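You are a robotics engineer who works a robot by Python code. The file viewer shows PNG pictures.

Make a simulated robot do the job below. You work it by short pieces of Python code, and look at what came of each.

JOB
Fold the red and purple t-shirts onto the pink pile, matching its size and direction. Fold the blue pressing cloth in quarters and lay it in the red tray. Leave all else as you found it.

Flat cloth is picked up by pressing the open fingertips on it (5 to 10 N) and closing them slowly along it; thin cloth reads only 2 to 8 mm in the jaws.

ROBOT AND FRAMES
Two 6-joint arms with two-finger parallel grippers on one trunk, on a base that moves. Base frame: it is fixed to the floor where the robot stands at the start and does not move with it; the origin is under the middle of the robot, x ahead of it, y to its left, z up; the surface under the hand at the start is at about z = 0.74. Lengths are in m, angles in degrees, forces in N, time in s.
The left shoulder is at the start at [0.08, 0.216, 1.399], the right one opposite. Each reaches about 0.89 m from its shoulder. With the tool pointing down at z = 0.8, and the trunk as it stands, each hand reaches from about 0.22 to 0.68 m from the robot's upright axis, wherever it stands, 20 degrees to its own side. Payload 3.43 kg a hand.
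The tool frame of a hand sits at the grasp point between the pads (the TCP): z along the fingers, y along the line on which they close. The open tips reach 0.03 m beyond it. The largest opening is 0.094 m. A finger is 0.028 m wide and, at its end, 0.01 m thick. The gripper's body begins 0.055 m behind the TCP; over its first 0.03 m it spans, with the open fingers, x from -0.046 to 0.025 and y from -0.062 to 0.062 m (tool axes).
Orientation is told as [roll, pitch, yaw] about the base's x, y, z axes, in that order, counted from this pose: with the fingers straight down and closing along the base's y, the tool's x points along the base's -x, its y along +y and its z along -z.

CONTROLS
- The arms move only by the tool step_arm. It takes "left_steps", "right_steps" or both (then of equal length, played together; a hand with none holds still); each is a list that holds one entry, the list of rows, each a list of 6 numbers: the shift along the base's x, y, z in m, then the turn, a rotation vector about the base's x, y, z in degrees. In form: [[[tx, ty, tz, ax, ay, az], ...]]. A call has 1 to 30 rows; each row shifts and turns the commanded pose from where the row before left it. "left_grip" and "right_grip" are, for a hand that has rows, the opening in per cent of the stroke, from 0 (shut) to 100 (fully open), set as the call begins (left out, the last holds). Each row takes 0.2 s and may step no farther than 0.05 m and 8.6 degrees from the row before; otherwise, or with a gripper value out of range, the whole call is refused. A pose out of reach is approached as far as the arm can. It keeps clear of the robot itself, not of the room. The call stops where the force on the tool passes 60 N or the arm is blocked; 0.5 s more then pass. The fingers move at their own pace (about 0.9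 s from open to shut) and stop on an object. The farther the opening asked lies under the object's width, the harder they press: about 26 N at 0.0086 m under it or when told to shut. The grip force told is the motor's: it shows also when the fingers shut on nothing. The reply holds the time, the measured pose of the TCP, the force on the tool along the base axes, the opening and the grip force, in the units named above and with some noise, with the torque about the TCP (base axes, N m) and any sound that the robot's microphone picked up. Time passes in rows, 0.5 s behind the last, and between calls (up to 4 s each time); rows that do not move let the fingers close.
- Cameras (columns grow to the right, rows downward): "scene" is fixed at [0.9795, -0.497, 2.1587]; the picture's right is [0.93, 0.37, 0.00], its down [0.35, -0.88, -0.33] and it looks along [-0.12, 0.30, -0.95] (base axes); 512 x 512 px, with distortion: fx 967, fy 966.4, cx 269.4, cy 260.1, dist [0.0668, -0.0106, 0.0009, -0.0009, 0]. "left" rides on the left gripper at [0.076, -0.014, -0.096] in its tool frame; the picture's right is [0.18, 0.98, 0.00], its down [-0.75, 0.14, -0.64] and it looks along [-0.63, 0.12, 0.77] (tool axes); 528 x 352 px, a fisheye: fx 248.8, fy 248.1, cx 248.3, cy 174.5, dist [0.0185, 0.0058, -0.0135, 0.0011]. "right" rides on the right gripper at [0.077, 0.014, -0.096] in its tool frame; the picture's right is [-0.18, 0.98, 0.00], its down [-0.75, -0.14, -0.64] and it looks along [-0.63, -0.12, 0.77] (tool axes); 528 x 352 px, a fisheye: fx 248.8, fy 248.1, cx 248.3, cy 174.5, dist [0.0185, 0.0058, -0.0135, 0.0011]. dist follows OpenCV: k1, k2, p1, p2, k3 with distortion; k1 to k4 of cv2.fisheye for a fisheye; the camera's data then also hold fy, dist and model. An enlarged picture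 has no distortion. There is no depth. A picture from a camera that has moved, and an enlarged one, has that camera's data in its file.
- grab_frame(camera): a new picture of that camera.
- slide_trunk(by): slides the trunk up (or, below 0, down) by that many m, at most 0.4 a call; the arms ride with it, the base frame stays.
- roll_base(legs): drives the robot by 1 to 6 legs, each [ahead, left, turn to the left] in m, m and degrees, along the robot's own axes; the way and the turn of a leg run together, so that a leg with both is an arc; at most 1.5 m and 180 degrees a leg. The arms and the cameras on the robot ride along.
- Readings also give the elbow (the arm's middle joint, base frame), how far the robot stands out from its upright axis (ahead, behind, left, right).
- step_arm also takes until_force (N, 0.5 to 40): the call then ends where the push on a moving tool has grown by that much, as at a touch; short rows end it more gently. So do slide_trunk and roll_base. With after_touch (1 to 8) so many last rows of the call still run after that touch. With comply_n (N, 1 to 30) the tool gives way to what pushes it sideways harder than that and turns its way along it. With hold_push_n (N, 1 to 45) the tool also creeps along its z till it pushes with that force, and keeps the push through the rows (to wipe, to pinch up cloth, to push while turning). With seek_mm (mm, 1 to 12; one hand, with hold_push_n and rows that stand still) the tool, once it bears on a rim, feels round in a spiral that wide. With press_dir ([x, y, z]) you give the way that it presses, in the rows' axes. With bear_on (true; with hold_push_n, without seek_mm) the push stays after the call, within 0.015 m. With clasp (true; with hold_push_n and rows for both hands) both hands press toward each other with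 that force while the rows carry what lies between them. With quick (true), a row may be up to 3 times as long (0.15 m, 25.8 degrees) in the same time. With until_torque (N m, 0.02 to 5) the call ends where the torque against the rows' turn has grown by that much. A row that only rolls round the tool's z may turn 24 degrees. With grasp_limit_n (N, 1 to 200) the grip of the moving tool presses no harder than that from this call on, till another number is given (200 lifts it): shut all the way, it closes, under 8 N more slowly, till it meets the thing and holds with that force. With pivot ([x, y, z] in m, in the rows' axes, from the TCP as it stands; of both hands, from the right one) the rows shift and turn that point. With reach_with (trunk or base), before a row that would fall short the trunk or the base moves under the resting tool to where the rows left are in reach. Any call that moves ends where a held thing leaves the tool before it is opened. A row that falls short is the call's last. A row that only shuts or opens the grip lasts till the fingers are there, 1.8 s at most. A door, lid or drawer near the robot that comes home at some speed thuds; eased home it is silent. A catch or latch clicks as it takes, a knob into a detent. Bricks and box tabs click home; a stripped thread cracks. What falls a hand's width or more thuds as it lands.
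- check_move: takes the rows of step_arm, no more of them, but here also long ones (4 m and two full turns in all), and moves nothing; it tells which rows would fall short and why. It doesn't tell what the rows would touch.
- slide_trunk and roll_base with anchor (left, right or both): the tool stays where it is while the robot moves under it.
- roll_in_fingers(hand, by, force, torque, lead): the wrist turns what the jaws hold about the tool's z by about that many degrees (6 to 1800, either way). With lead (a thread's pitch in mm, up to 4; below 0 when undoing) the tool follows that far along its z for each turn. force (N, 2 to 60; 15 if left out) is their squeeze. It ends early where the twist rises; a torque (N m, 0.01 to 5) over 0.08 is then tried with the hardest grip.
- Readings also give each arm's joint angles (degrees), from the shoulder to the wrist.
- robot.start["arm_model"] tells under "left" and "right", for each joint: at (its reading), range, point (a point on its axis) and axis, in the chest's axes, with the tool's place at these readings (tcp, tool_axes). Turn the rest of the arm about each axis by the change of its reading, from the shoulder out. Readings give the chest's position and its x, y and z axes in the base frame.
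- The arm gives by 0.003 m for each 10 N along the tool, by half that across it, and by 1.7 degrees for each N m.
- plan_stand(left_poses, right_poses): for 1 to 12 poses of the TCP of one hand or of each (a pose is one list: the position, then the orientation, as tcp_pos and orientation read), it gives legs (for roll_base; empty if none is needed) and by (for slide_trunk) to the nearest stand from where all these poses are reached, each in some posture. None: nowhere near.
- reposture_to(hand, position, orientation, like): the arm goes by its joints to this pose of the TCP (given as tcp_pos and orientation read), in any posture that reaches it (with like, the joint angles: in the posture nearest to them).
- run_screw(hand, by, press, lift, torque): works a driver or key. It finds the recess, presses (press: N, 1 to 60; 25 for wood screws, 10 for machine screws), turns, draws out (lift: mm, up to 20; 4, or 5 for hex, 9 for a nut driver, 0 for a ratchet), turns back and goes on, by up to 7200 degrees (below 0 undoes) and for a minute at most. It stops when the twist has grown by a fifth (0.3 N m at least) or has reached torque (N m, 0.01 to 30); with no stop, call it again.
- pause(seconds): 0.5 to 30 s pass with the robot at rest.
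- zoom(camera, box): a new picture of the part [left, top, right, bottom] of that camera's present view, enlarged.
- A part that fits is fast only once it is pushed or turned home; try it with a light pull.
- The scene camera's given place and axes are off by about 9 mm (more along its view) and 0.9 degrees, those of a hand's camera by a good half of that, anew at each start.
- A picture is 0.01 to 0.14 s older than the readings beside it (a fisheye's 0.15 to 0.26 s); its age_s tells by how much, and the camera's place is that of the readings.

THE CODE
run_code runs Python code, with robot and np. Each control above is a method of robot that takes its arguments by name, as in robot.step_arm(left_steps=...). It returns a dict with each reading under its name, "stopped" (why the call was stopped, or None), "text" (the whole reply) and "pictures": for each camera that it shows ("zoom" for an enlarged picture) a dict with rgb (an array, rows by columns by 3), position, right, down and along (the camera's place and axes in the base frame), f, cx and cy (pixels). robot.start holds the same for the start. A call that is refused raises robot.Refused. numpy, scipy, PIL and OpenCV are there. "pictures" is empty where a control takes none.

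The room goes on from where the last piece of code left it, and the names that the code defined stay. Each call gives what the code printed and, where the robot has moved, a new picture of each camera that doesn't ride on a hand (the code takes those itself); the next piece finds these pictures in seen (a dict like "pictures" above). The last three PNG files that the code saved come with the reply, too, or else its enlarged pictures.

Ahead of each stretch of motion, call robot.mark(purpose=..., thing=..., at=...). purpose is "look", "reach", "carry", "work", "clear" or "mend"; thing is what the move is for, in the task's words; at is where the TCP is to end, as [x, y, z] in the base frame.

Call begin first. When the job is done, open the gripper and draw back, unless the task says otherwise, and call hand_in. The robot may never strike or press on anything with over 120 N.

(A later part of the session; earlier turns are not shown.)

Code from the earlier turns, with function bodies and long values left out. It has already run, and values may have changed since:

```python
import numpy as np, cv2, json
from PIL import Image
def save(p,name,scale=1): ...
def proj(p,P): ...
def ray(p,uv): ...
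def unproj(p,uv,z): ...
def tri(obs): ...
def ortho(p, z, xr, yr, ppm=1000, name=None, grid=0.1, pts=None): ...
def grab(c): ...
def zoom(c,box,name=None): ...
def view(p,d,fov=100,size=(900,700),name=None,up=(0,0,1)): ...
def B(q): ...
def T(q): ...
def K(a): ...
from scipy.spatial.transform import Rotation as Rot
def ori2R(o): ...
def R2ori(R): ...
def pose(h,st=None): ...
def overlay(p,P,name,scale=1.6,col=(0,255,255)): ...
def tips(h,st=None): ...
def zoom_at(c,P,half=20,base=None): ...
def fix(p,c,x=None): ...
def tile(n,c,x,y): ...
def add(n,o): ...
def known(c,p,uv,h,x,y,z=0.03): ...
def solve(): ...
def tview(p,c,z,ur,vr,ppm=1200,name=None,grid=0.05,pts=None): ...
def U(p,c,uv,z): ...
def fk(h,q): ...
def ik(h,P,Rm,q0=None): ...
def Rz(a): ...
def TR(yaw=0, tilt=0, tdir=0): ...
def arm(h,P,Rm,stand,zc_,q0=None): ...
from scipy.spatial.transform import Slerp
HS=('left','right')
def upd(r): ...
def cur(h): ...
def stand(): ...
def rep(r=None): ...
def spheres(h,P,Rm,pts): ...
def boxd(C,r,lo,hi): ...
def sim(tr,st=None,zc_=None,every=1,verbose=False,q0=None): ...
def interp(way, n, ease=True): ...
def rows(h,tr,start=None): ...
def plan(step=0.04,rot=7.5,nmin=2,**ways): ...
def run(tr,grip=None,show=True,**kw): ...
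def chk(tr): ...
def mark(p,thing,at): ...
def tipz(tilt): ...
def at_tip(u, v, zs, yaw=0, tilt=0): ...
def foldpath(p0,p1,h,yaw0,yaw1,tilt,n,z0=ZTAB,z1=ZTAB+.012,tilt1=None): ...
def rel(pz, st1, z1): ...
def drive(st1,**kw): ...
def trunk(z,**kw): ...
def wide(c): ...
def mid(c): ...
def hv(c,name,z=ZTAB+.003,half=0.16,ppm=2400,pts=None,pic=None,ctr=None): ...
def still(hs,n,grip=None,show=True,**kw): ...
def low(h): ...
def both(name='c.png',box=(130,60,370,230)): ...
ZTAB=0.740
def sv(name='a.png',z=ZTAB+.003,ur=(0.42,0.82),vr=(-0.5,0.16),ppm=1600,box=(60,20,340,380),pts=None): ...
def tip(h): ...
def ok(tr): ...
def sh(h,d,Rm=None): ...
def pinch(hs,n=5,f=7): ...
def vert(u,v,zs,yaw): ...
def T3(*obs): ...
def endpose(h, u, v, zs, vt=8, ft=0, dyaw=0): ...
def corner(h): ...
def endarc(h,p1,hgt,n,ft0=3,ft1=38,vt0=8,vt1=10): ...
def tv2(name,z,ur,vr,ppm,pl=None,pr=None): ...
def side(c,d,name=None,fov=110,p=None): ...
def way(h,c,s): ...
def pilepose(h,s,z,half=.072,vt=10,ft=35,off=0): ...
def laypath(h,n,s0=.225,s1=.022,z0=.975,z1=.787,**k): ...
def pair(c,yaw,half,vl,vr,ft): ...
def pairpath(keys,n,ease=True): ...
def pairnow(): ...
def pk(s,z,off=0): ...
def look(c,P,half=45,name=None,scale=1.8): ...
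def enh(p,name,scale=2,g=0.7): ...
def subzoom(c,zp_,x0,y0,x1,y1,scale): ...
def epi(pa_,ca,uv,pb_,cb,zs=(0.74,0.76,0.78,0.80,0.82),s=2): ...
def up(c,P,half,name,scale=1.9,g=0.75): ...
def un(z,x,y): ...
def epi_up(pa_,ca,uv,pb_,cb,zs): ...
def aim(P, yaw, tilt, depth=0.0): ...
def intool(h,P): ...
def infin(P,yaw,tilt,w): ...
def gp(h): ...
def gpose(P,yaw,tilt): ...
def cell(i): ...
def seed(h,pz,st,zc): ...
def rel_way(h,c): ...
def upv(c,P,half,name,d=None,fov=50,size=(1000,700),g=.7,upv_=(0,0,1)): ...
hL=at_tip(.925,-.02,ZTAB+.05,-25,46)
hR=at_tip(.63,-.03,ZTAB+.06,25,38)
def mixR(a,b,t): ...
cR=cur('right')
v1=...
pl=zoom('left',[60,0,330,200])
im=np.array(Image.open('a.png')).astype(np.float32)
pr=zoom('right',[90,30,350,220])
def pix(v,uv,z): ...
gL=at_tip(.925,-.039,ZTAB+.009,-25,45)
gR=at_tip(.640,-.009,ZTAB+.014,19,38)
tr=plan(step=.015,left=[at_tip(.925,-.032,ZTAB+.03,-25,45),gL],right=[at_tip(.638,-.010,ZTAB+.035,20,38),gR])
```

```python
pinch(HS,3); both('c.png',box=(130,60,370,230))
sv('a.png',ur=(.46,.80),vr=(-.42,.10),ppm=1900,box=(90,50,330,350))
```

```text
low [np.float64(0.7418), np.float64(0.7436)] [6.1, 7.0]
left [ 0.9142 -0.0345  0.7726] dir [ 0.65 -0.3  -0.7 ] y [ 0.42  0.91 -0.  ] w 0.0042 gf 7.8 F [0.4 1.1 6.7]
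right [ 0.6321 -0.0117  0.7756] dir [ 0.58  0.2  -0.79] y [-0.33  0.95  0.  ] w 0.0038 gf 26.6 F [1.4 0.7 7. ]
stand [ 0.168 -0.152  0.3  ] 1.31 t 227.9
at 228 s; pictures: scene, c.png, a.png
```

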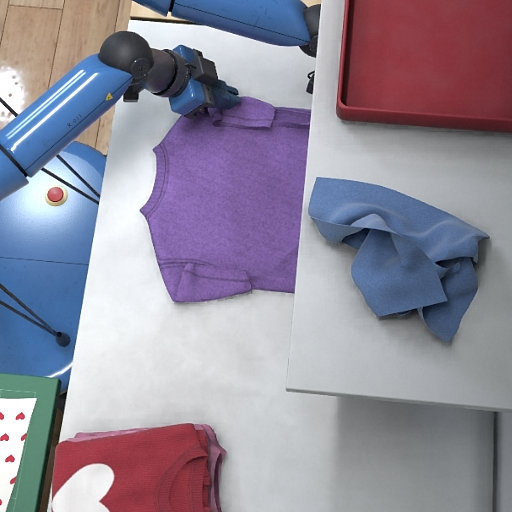

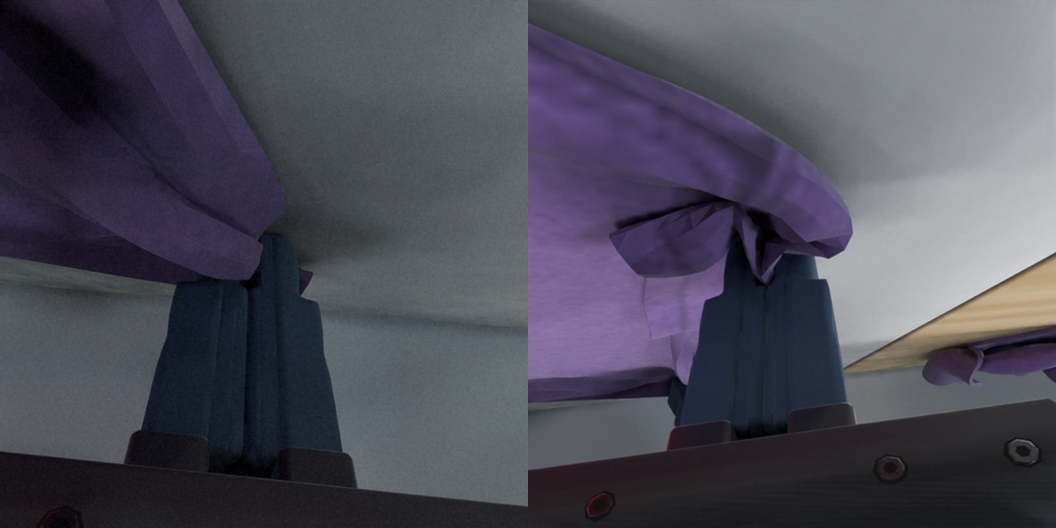

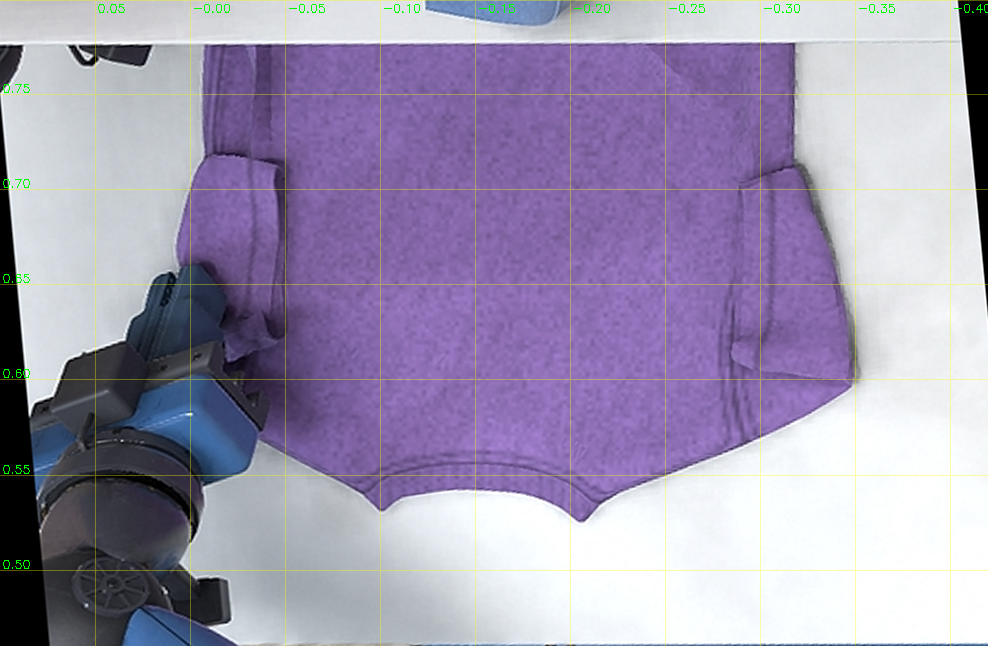

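```python
pL,pR=tip('left'),tip('right'); print(pL,pR)
n=11
tr={'left':foldpath(pL[:2],(pL[0]-.002,-.113),.032,-25,-22,45,n,z0=pL[2],z1=ZTAB+.017),
    'right':foldpath(pR[:2],(pR[0]+.002,-.126),.046,19,10,38,n,z0=pR[2],z1=ZTAB+.022,tilt1=36)}
if ok(tr):
    mark('work','purple t-shirt',tr['right'][-1][0]); run(tr); both('c.png',box=(60,0,460,260))
    sv('a.png',ur=(.46,.80),vr=(-.42,.10),ppm=1900,box=(90,50,330,350))
    pl=zoom('left',[110,0,400,220]); tview(pl,'left',ZTAB+.006,(0.82,1.02),(-0.2,0.02),3600,'b.png')
    im=np.array(Image.open('b.png')).astype(np.float32); Image.fromarray(np.clip(im*1.8,0,255).astype(np.uint8)).save('b.png')
```

```text
[ 0.92498571 -0.0396866   0.74196501] [ 0.63962202 -0.00908824  0.74367582]
11 rows 0.017 1.3 {'err': 0.0, 'shelf': 0.034, 'table': 0.033, 'arms': 0.005, 'lim': 39.337} every row is in reach
left [ 0.9119 -0.1091  0.7829] dir [ 0.65 -0.26 -0.71] y [0.37 0.93 0.  ] w 0.004 gf 7.5 F [0.8 1.7 1.1]
right [ 0.6361 -0.1276  0.7899] dir [ 0.58  0.1  -0.81] y [-0.17  0.99 -0.  ] w 0.0036 gf 26.1 F [ 1.5 -1.1  0.6]
stand [ 0.17  -0.152  0.3  ] 1.31 t 230.5
at 231 s; pictures: scene, c.png, a.png, b.png
```

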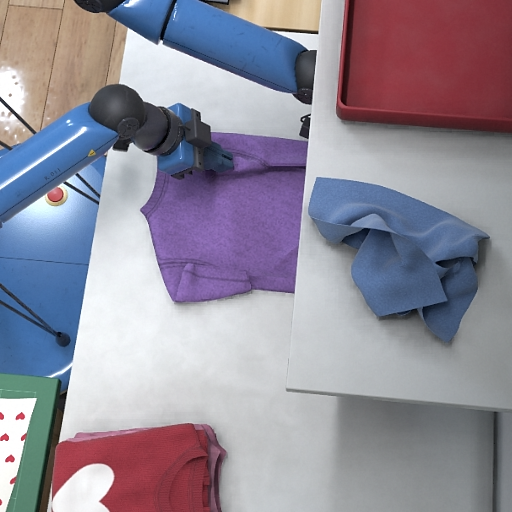

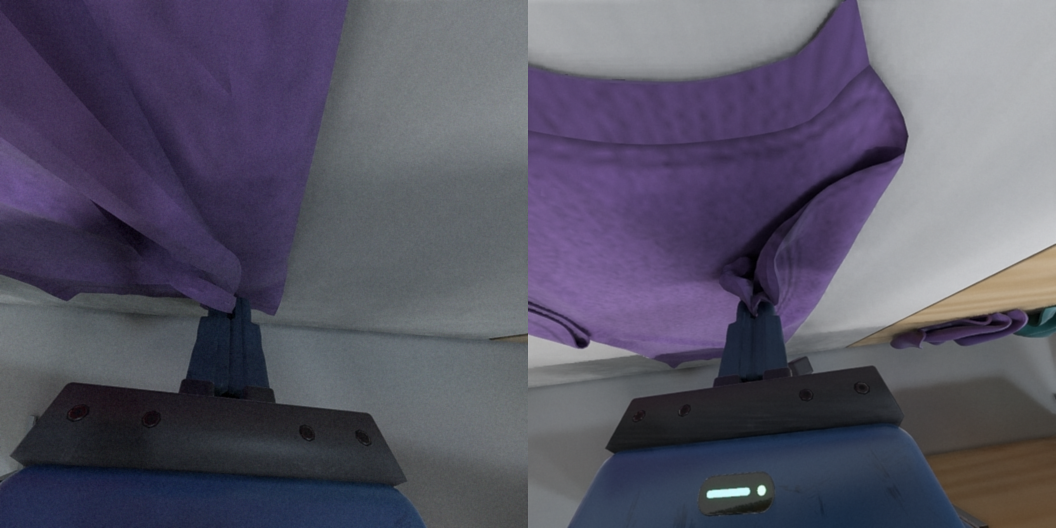

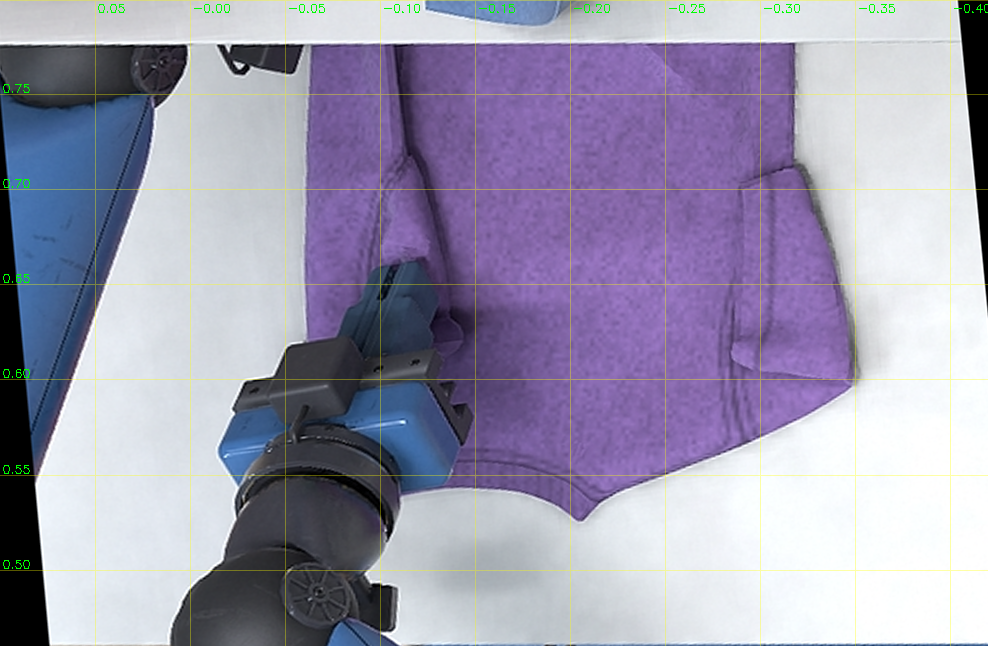

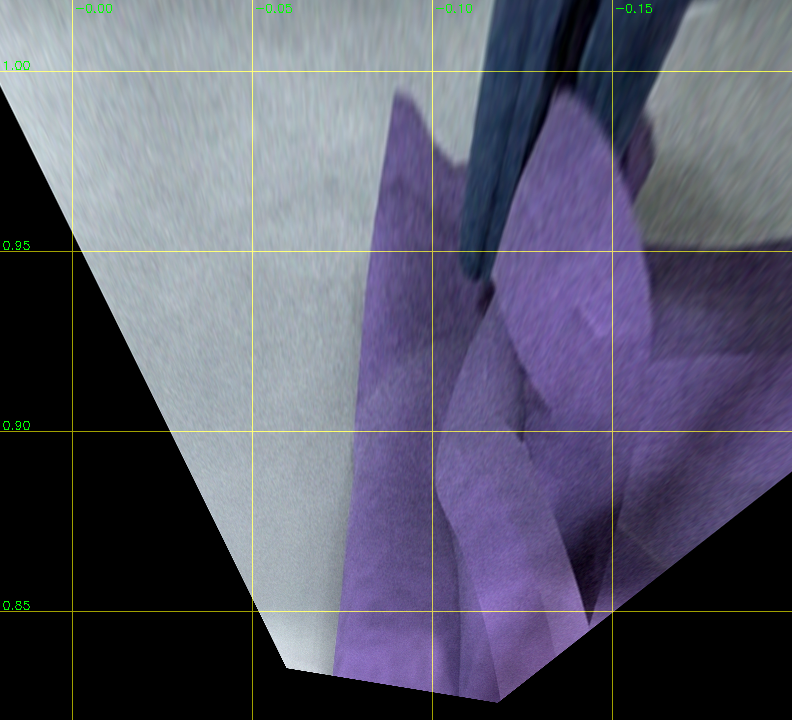

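```python
mark('clear','purple t-shirt',(.78,-.12,.85))
tr=plan(step=.022,left=[sh('left',(-.002,-.028,.0)),sh('left',(-.004,-.046,.012)),at_tip(.89,-.15,ZTAB+.06,-22,45),at_tip(.83,-.12,ZTAB+.085,-20,42)],
        right=[sh('right',(0,-.026,.001)),sh('right',(.002,-.042,.016)),at_tip(.66,-.22,ZTAB+.07,12,38),at_tip(.72,-.30,ZTAB+.075,18,42)])
if ok(tr):
    still(HS,2,grip=30,show=False); run(tr)
    sv('a.png',ur=(.46,.80),vr=(-.42,.10),ppm=1900,box=(90,50,330,350))
    upv('left',(.90,-.11,.745),130,'b.png',fov=75)
    both('c.png',box=(60,0,460,260))
```

```text
13 rows 0.021 1.5 {'err': 0.0, 'shelf': 0.024, 'table': 0.035, 'arms': 0.056, 'lim': 32.143} every row is in reach
left [ 0.8203 -0.1171  0.8555] dir [ 0.63 -0.23 -0.75] y [0.35 0.94 0.  ] w 0.0279 gf 0.1 F [ 0.1  0.7 -0.1]
right [ 0.7104 -0.3035  0.846 ] dir [ 0.63  0.21 -0.75] y [-0.31  0.95  0.  ] w 0.0286 gf 0.1 F [-1.9  1.1  1.2]
stand [ 0.17  -0.152  0.3  ] 1.31 t 234.9
at 235 s; pictures: scene, a.png, b.png, c.png
```

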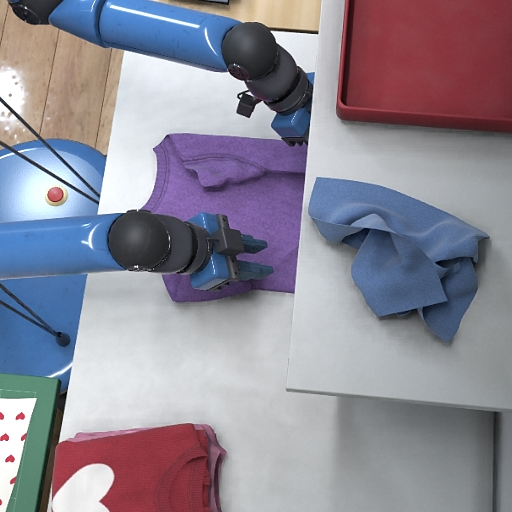

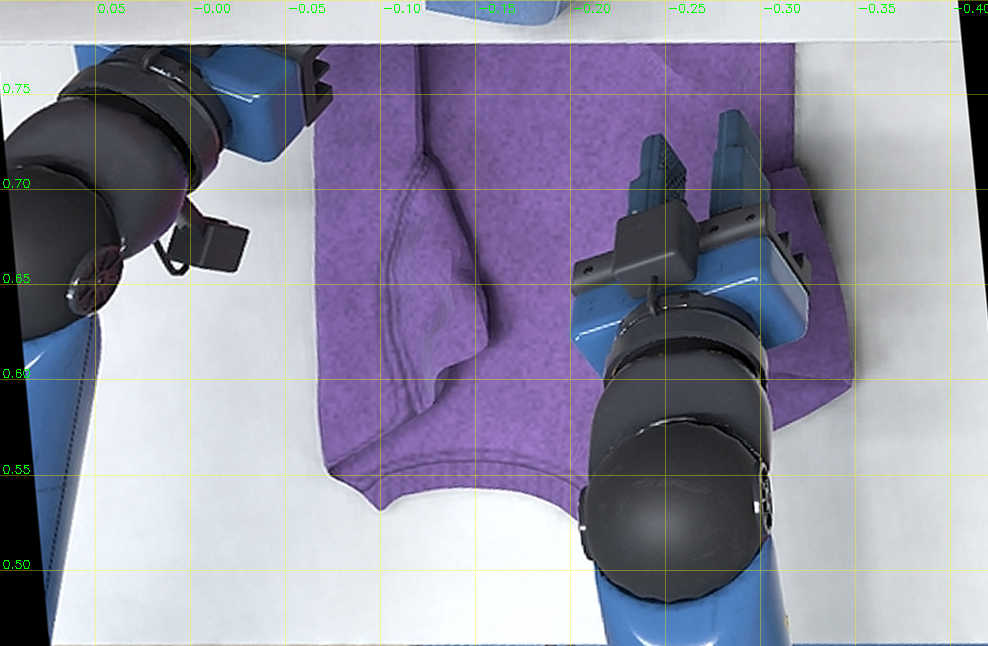

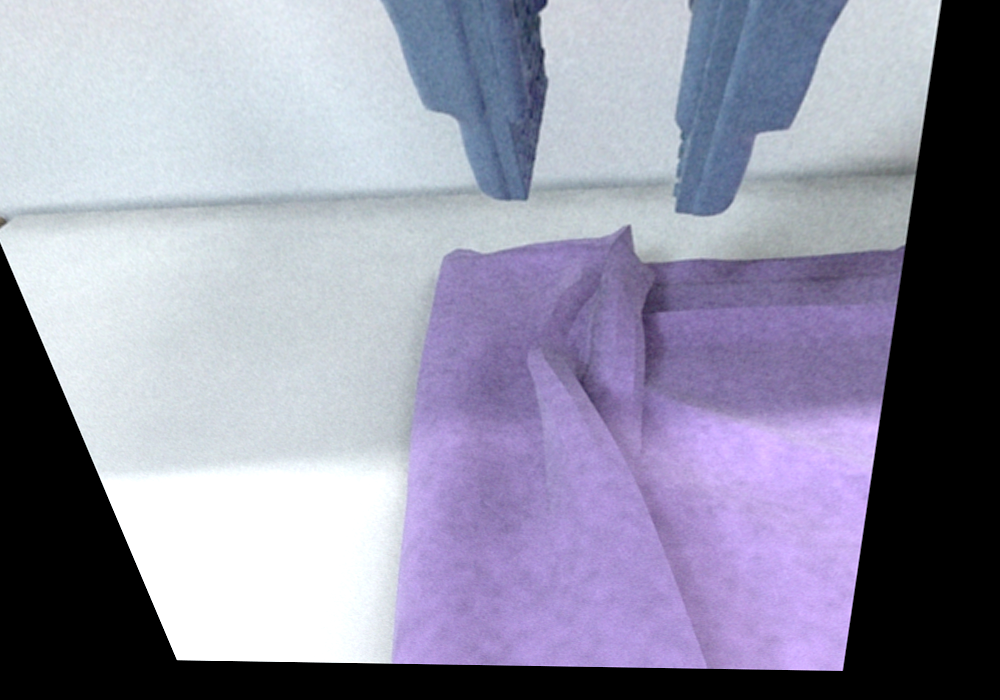

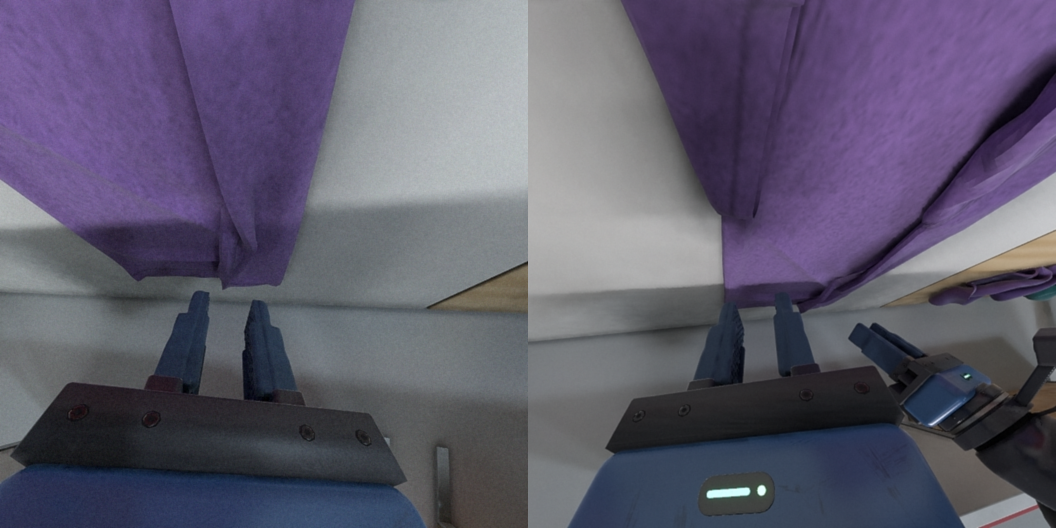

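```python
def tvb(c,name,z,ur,vr,ppm,box,gain=1.6):
    p=zoom(c,list(box)); tview(p,c,z,ur,vr,ppm,name)
    im=np.array(Image.open(name)).astype(np.float32); Image.fromarray(np.clip(im*gain,0,255).astype(np.uint8)).save(name); return p
zl=tvb('left','a.png',ZTAB+.008,(.74,1.02),(-.36,-.03),2600,(100,0,360,200))
zr=tvb('right','b.png',ZTAB+.003,(.74,1.02),(-.38,-.05),2600,(170,70,330,190))
```

```text
at 235 s; pictures: a.png, b.png
```

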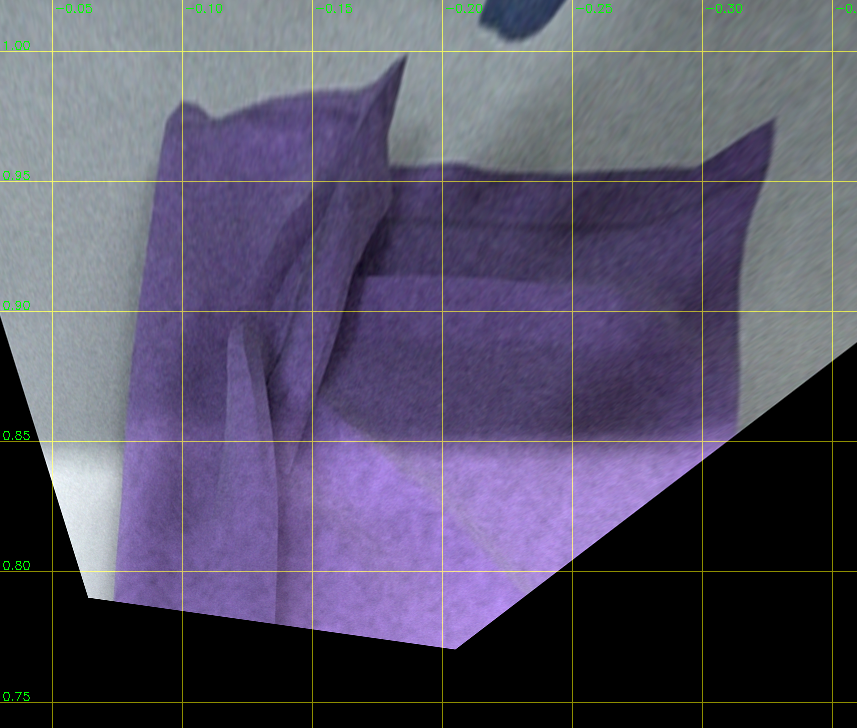

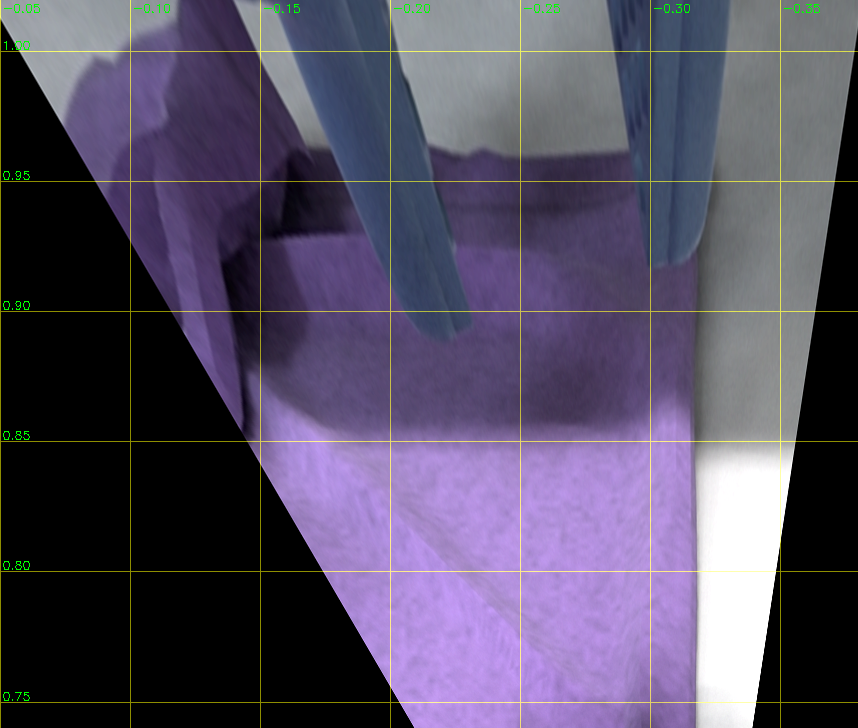

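```python
gR=at_tip(.933,-.306,ZTAB+.009,25,45); gL=at_tip(.635,-.332,ZTAB+.015,-20,38)
tr=plan(step=.035,right=[at_tip(.88,-.315,ZTAB+.055,24,45),at_tip(.93,-.309,ZTAB+.028,25,45),gR],
        left=[at_tip(.70,-.18,ZTAB+.085,-20,40),at_tip(.64,-.31,ZTAB+.05,-20,38),gL])
sim(tr,every=2,verbose=True)
if ok(tr):
    mark('reach','purple t-shirt',gL[0]); run(tr,grip=40); both('c.png',box=(130,60,370,230))
    sv('a.png',ur=(.46,.80),vr=(-.42,.10),ppm=1900,box=(90,50,330,350))
```

```text
0 l q[-18  15  88   2 -62  -3] e0.000 sh0.060 tb0.114 r q[ -3  -2 108  11 -65 -16] e0.000 sh0.112 tb0.103 arms 0.079
2 l q[-22   9  97  -1 -65   2] e0.000 sh0.081 tb0.116 r q[ -1   3 101  14 -64 -20] e0.000 sh0.093 tb0.100 arms 0.041
4 l q[-29   5 103  -6 -68   9] e0.000 sh0.113 tb0.118 r q[  0  10  92  17 -62 -24] e0.000 sh0.076 tb0.094 arms 0.054
6 l q[-37   4 104 -12 -70  17] e0.000 sh0.143 tb0.117 r q[  1  16  81  20 -57 -28] e0.000 sh0.046 tb0.084 arms 0.071
8 l q[-47   7  97 -17 -70  27] e0.000 sh0.171 tb0.104 r q[  2  24  68  23 -52 -33] e0.000 sh0.032 tb0.073 arms 0.025
10 l q[-52  11  89 -20 -68  34] e0.000 sh0.192 tb0.085 r q[  1  32  51  26 -44 -38] e0.000 sh0.044 tb0.054 arms 0.001
12 l q[-54  13  81 -22 -62  38] e0.000 sh0.215 tb0.053 r q[  1  36  40  30 -38 -43] e0.000 sh0.061 tb0.031 arms 0.006
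13 rows 0.035 1.0 {'err': 0.0, 'shelf': 0.032, 'table': 0.031, 'arms': 0.0, 'lim': 38.457} every row is in reach
left [ 0.6281 -0.3295  0.7875] dir [ 0.58 -0.21 -0.79] y [0.34 0.94 0.  ] w 0.0378 gf 0.0 F [ 0.4 -0.1 -0.3]
right [ 0.9225 -0.3104  0.7801] dir [ 0.64  0.29 -0.71] y [-0.42  0.91 -0.  ] w 0.0376 gf 0.1 F [-0.6  0.3  1.4]
stand [ 0.17  -0.152  0.3  ] 1.31 t 238.0
at 238 s; pictures: scene, c.png, a.png
```

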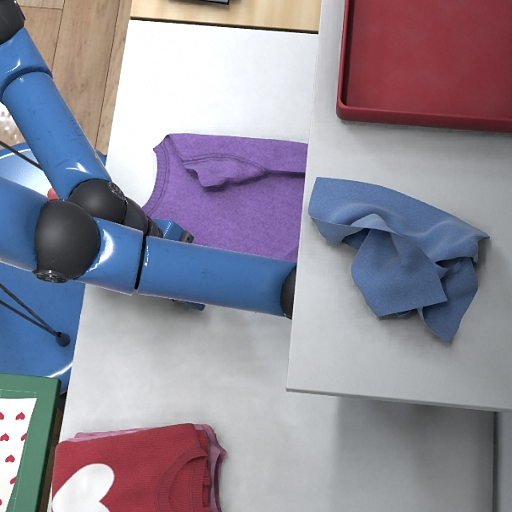

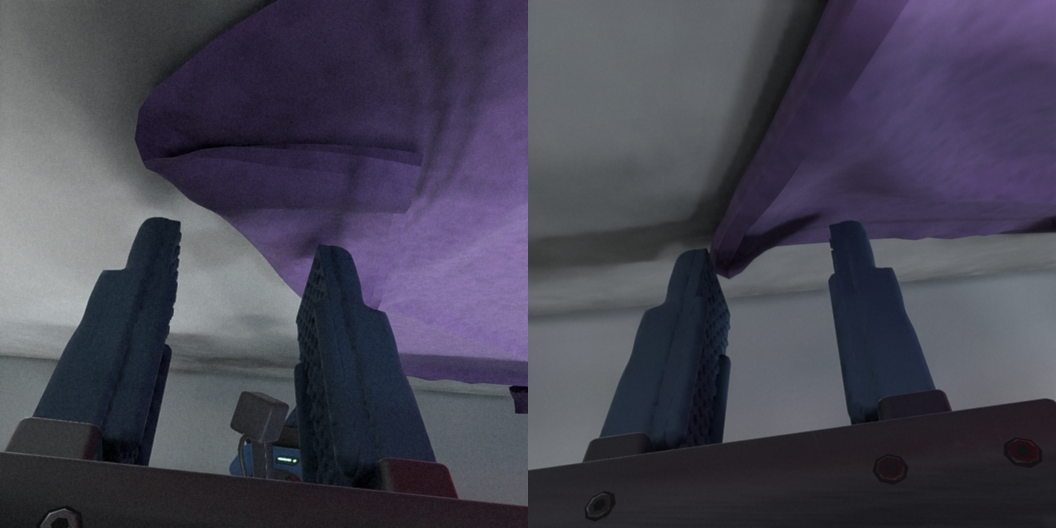

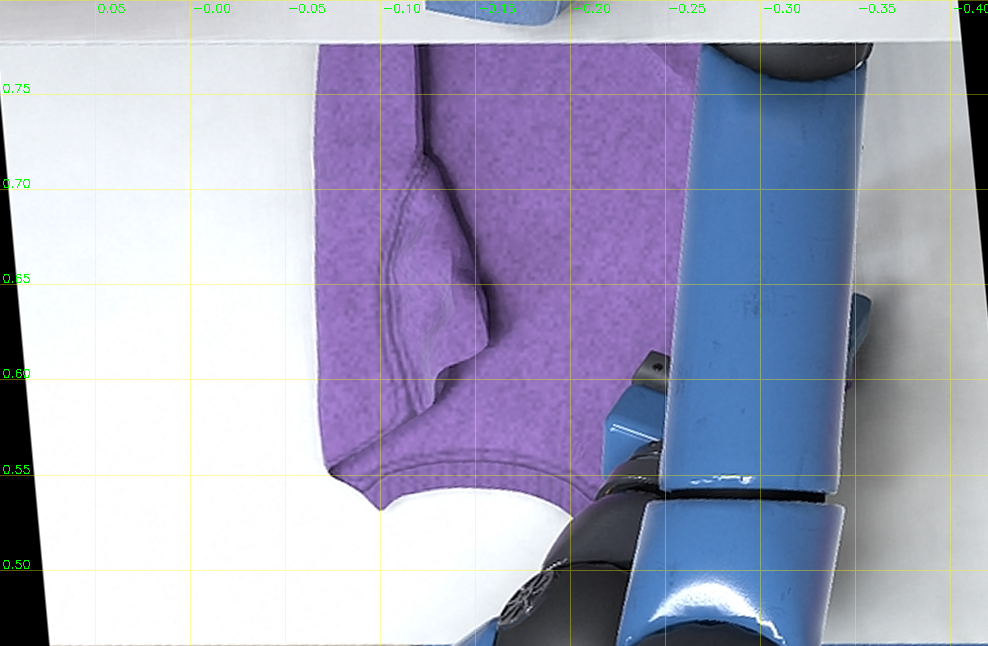

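```python
pinch(HS,8); both('c.png',box=(130,60,370,230))
sv('a.png',ur=(.46,.80),vr=(-.42,.10),ppm=1900,box=(90,50,330,350))
tvb('right','b.png',ZTAB+.008,(.80,1.02),(-.36,-.03),2600,(170,0,528,260))
```

```text
low [np.float64(0.7432), np.float64(0.7421)] [6.4, 7.1]
left [ 0.6279 -0.3294  0.7752] dir [ 0.59 -0.21 -0.78] y [0.34 0.94 0.  ] w 0.0065 gf 14.2 F [1.3 2.5 8.2]
right [ 0.9226 -0.3103  0.7729] dir [ 0.65  0.3  -0.7 ] y [-0.42  0.91  0.  ] w 0.0038 gf 16.2 F [-1.1  0.9  5.5]
stand [ 0.168 -0.151  0.3  ] 1.31 t 245.6
at 246 s; pictures: scene, c.png, a.png, b.png
```

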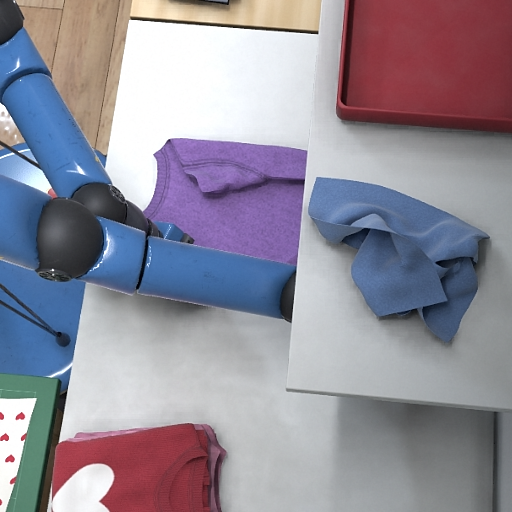

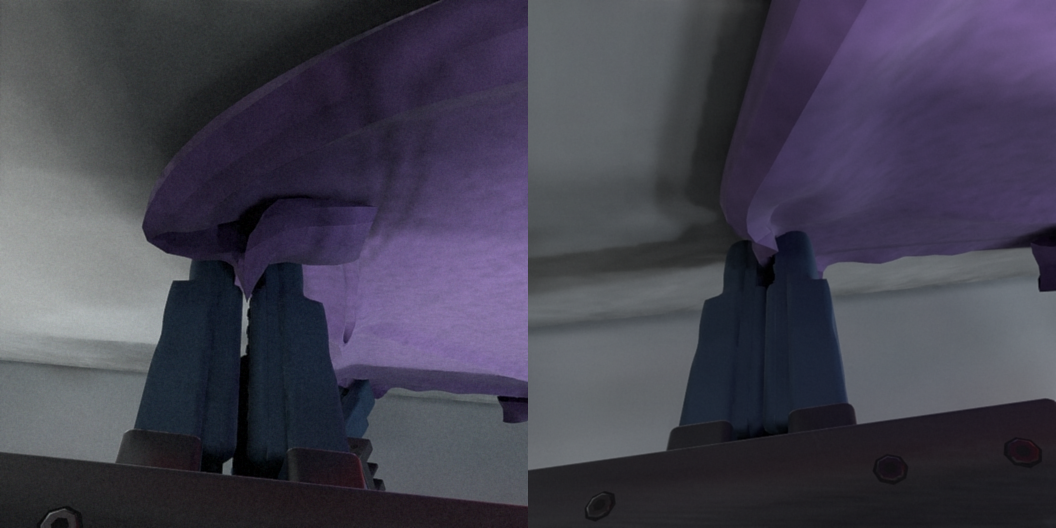

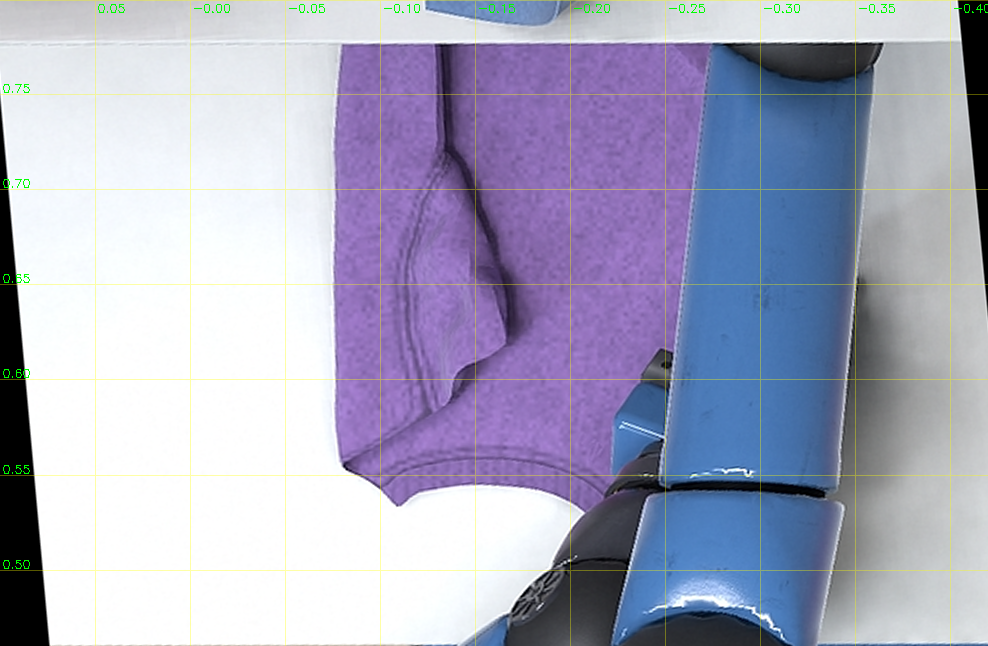

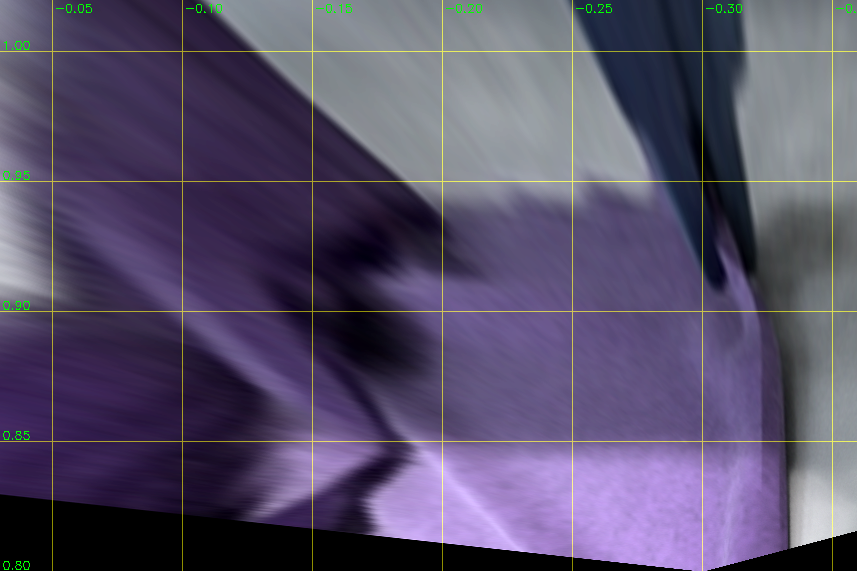

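```python
pL,pR=tip('left'),tip('right'); print(pL,pR)
n=11
tr={'right':foldpath(pR[:2],(pR[0]-.001,-.251),.027,25,30,45,n,z0=pR[2],z1=ZTAB+.015),
    'left':foldpath(pL[:2],(pL[0]+.002,-.188),.048,-20,-10,39,n,z0=pL[2],z1=ZTAB+.023,tilt1=40)}
sim(tr,every=2,verbose=True)
if ok(tr) and sim(tr)['arms']>0:
    mark('work','purple t-shirt',tr['left'][-1][0]); run(tr); both('c.png',box=(60,0,460,260))
    sv('a.png',ur=(.46,.80),vr=(-.42,.10),ppm=1900,box=(90,50,330,350))
    tvb('right','b.png',ZTAB+.006,(.80,1.02),(-.36,-.05),2600,(110,0,450,230))
```

```text
[ 0.63565155 -0.3320628   0.74333215] [ 0.93335341 -0.30521528  0.74224387]
0 l q[-54  13  81 -23 -62  39] e0.000 sh0.215 tb0.053 r q[  1  36  39  30 -38 -43] e0.000 sh0.059 tb0.032 arms 0.010
2 l q[-52  10  89 -22 -67  37] e0.000 sh0.200 tb0.078 r q[  0  35  45  28 -41 -41] e0.000 sh0.049 tb0.047 arms 0.007
4 l q[-50   6  97 -22 -70  35] e0.000 sh0.191 tb0.094 r q[ -1  35  47  27 -43 -39] e0.000 sh0.041 tb0.056 arms 0.026
6 l q[-46   2 102 -22 -71  34] e0.000 sh0.191 tb0.095 r q[ -2  35  47  27 -43 -40] e0.000 sh0.039 tb0.058 arms 0.054
8 l q[-44  -1 103 -22 -68  35] e0.000 sh0.199 tb0.081 r q[ -3  36  43  28 -41 -41] e0.000 sh0.044 tb0.050 arms 0.078
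10 l q[-43  -2 100 -22 -64  36] e0.000 sh0.213 tb0.056 r q[ -4  38  38  31 -38 -44] e0.000 sh0.053 tb0.037 arms 0.096
11 rows 0.021 1.4 {'err': 0.0, 'shelf': 0.039, 'table': 0.032, 'arms': 0.006, 'lim': 35.664} every row is in reach
left [ 0.6287 -0.1864  0.7901] dir [ 0.63 -0.11 -0.77] y [ 0.17  0.99 -0.  ] w 0.0063 gf 13.7 F [ 0.7  0.2 -1.8]
right [ 0.9226 -0.2575  0.7828] dir [ 0.61  0.35 -0.71] y [-0.5   0.87  0.  ] w 0.0038 gf 15.7 F [-0.8 -0.5  1.4]
stand [ 0.17  -0.152  0.3  ] 1.31 t 248.2
at 248 s; pictures: scene, c.png, a.png, b.png
```

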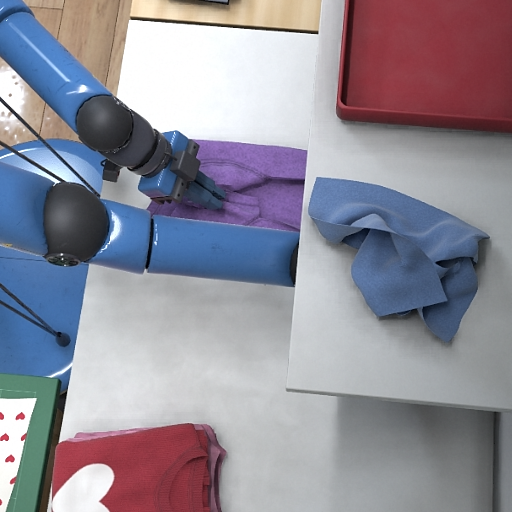

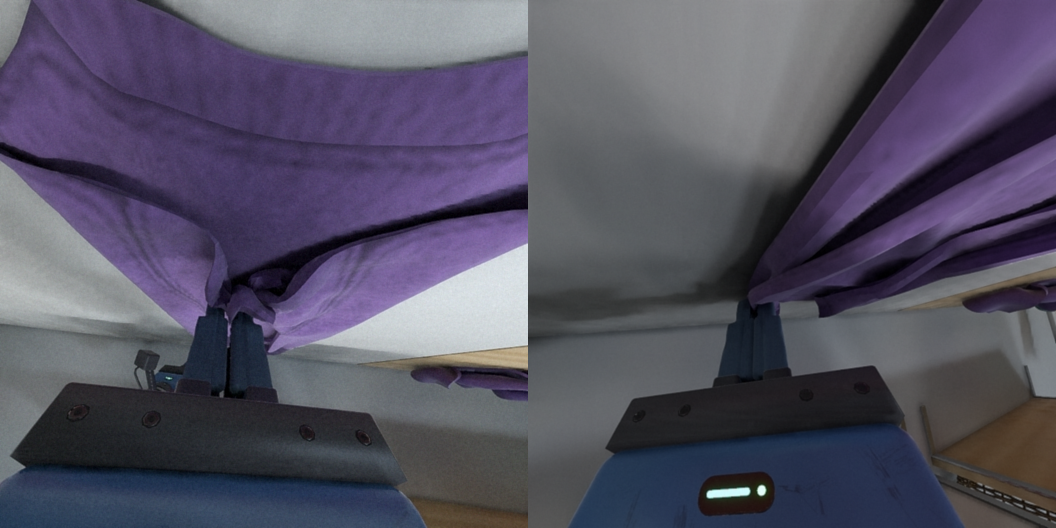

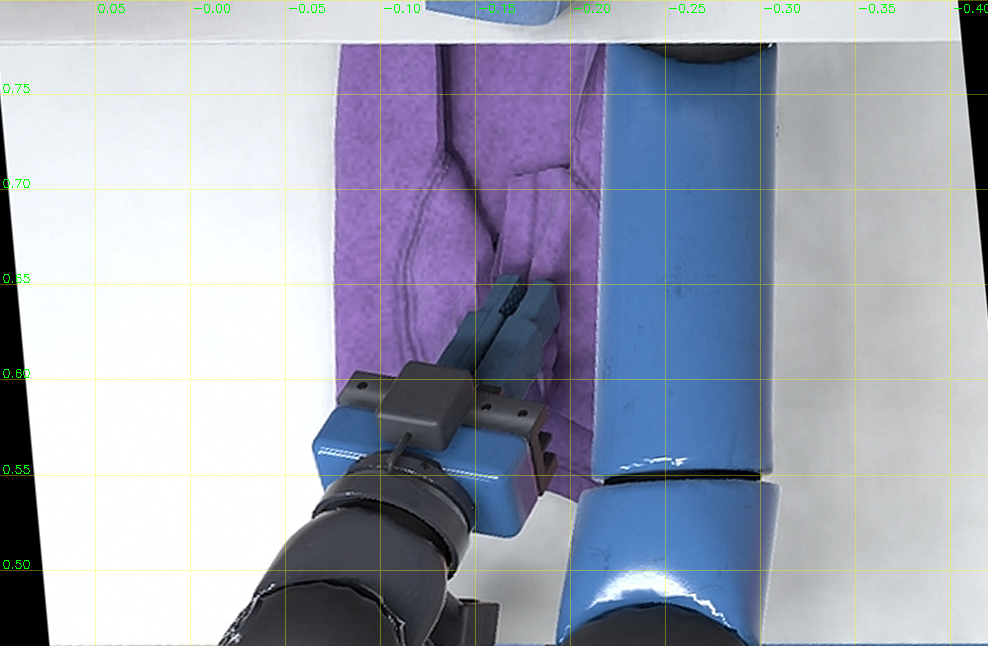

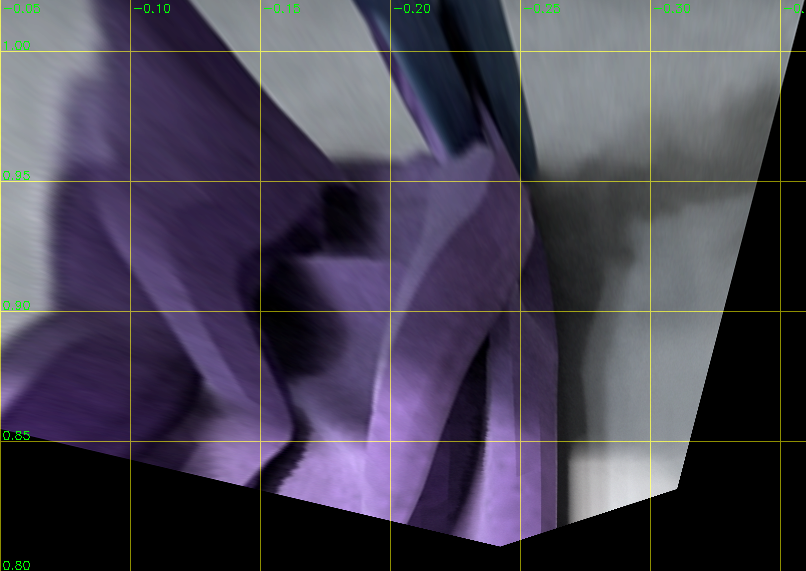

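```python
v2=upv('right',(.90,-.245,.752),120,'a.png',fov=62,g=.8); print(T(v2['position']))
v3=upv('left',(.88,-.26,.752),45,'b.png',fov=22,g=.8); print(T(v3['position']))
v4=upv('left',(.66,-.18,.752),150,'c.png',fov=90,g=.8)
```

```text
[ 0.80343207 -0.30589483  0.79521555]
[ 0.51395386 -0.1756958   0.81030863]
at 248 s; pictures: a.png, b.png, c.png
```

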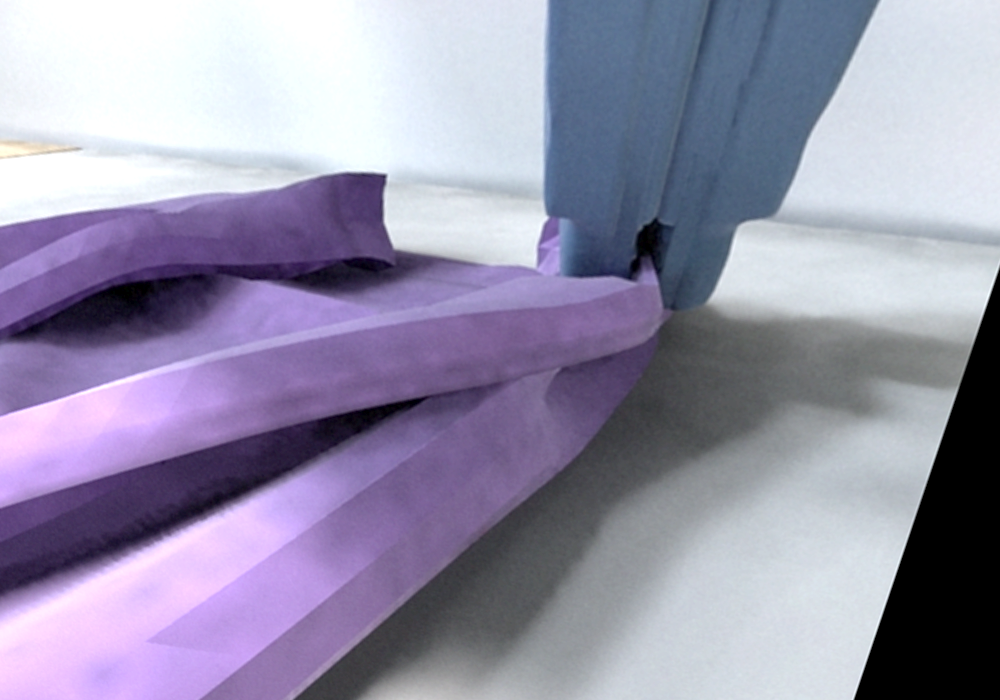

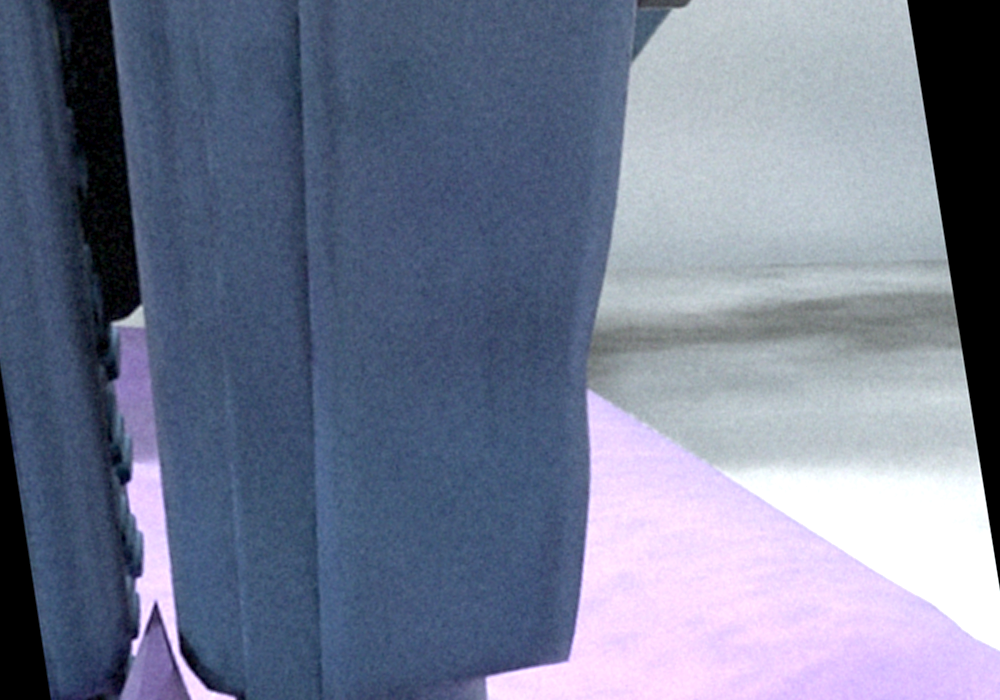

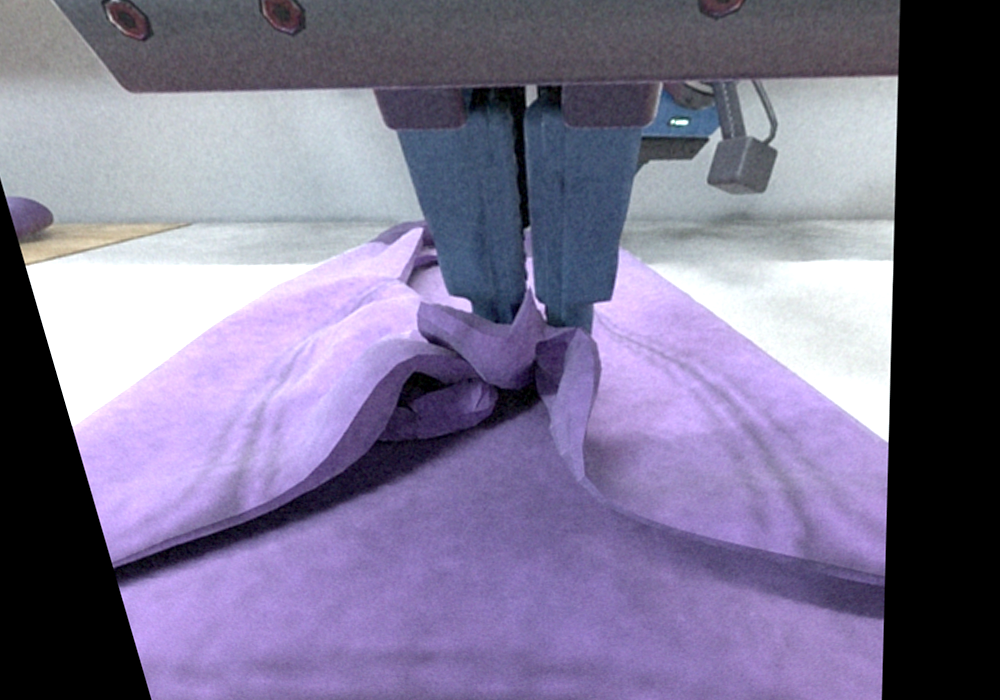

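```python
mark('work','purple t-shirt',cur('right')[0]+np.array([0,.022,.003]))
run({'right':[sh('right',(0,.006,.003)),sh('right',(0,.014,.004)),sh('right',(0,.022,.003))]})
v2=upv('right',(.90,-.235,.752),120,'a.png',fov=62,g=.8)
tvb('right','b.png',ZTAB+.006,(.80,1.02),(-.36,-.05),2600,(110,0,450,230))
```

```text
left [ 0.629  -0.1864  0.7898] dir [ 0.63 -0.11 -0.77] y [ 0.17  0.99 -0.  ] w 0.0063 gf 13.6 F [ 0.1 -0.1 -2. ]
right [ 0.9226 -0.2347  0.7852] dir [ 0.61  0.35 -0.71] y [-0.5   0.87  0.  ] w 0.0038 gf 15.7 F [ 0.3 -0.7  0.2]
stand [ 0.17  -0.151  0.3  ] 1.31 t 249.2
at 250 s; pictures: scene, a.png, b.png
```

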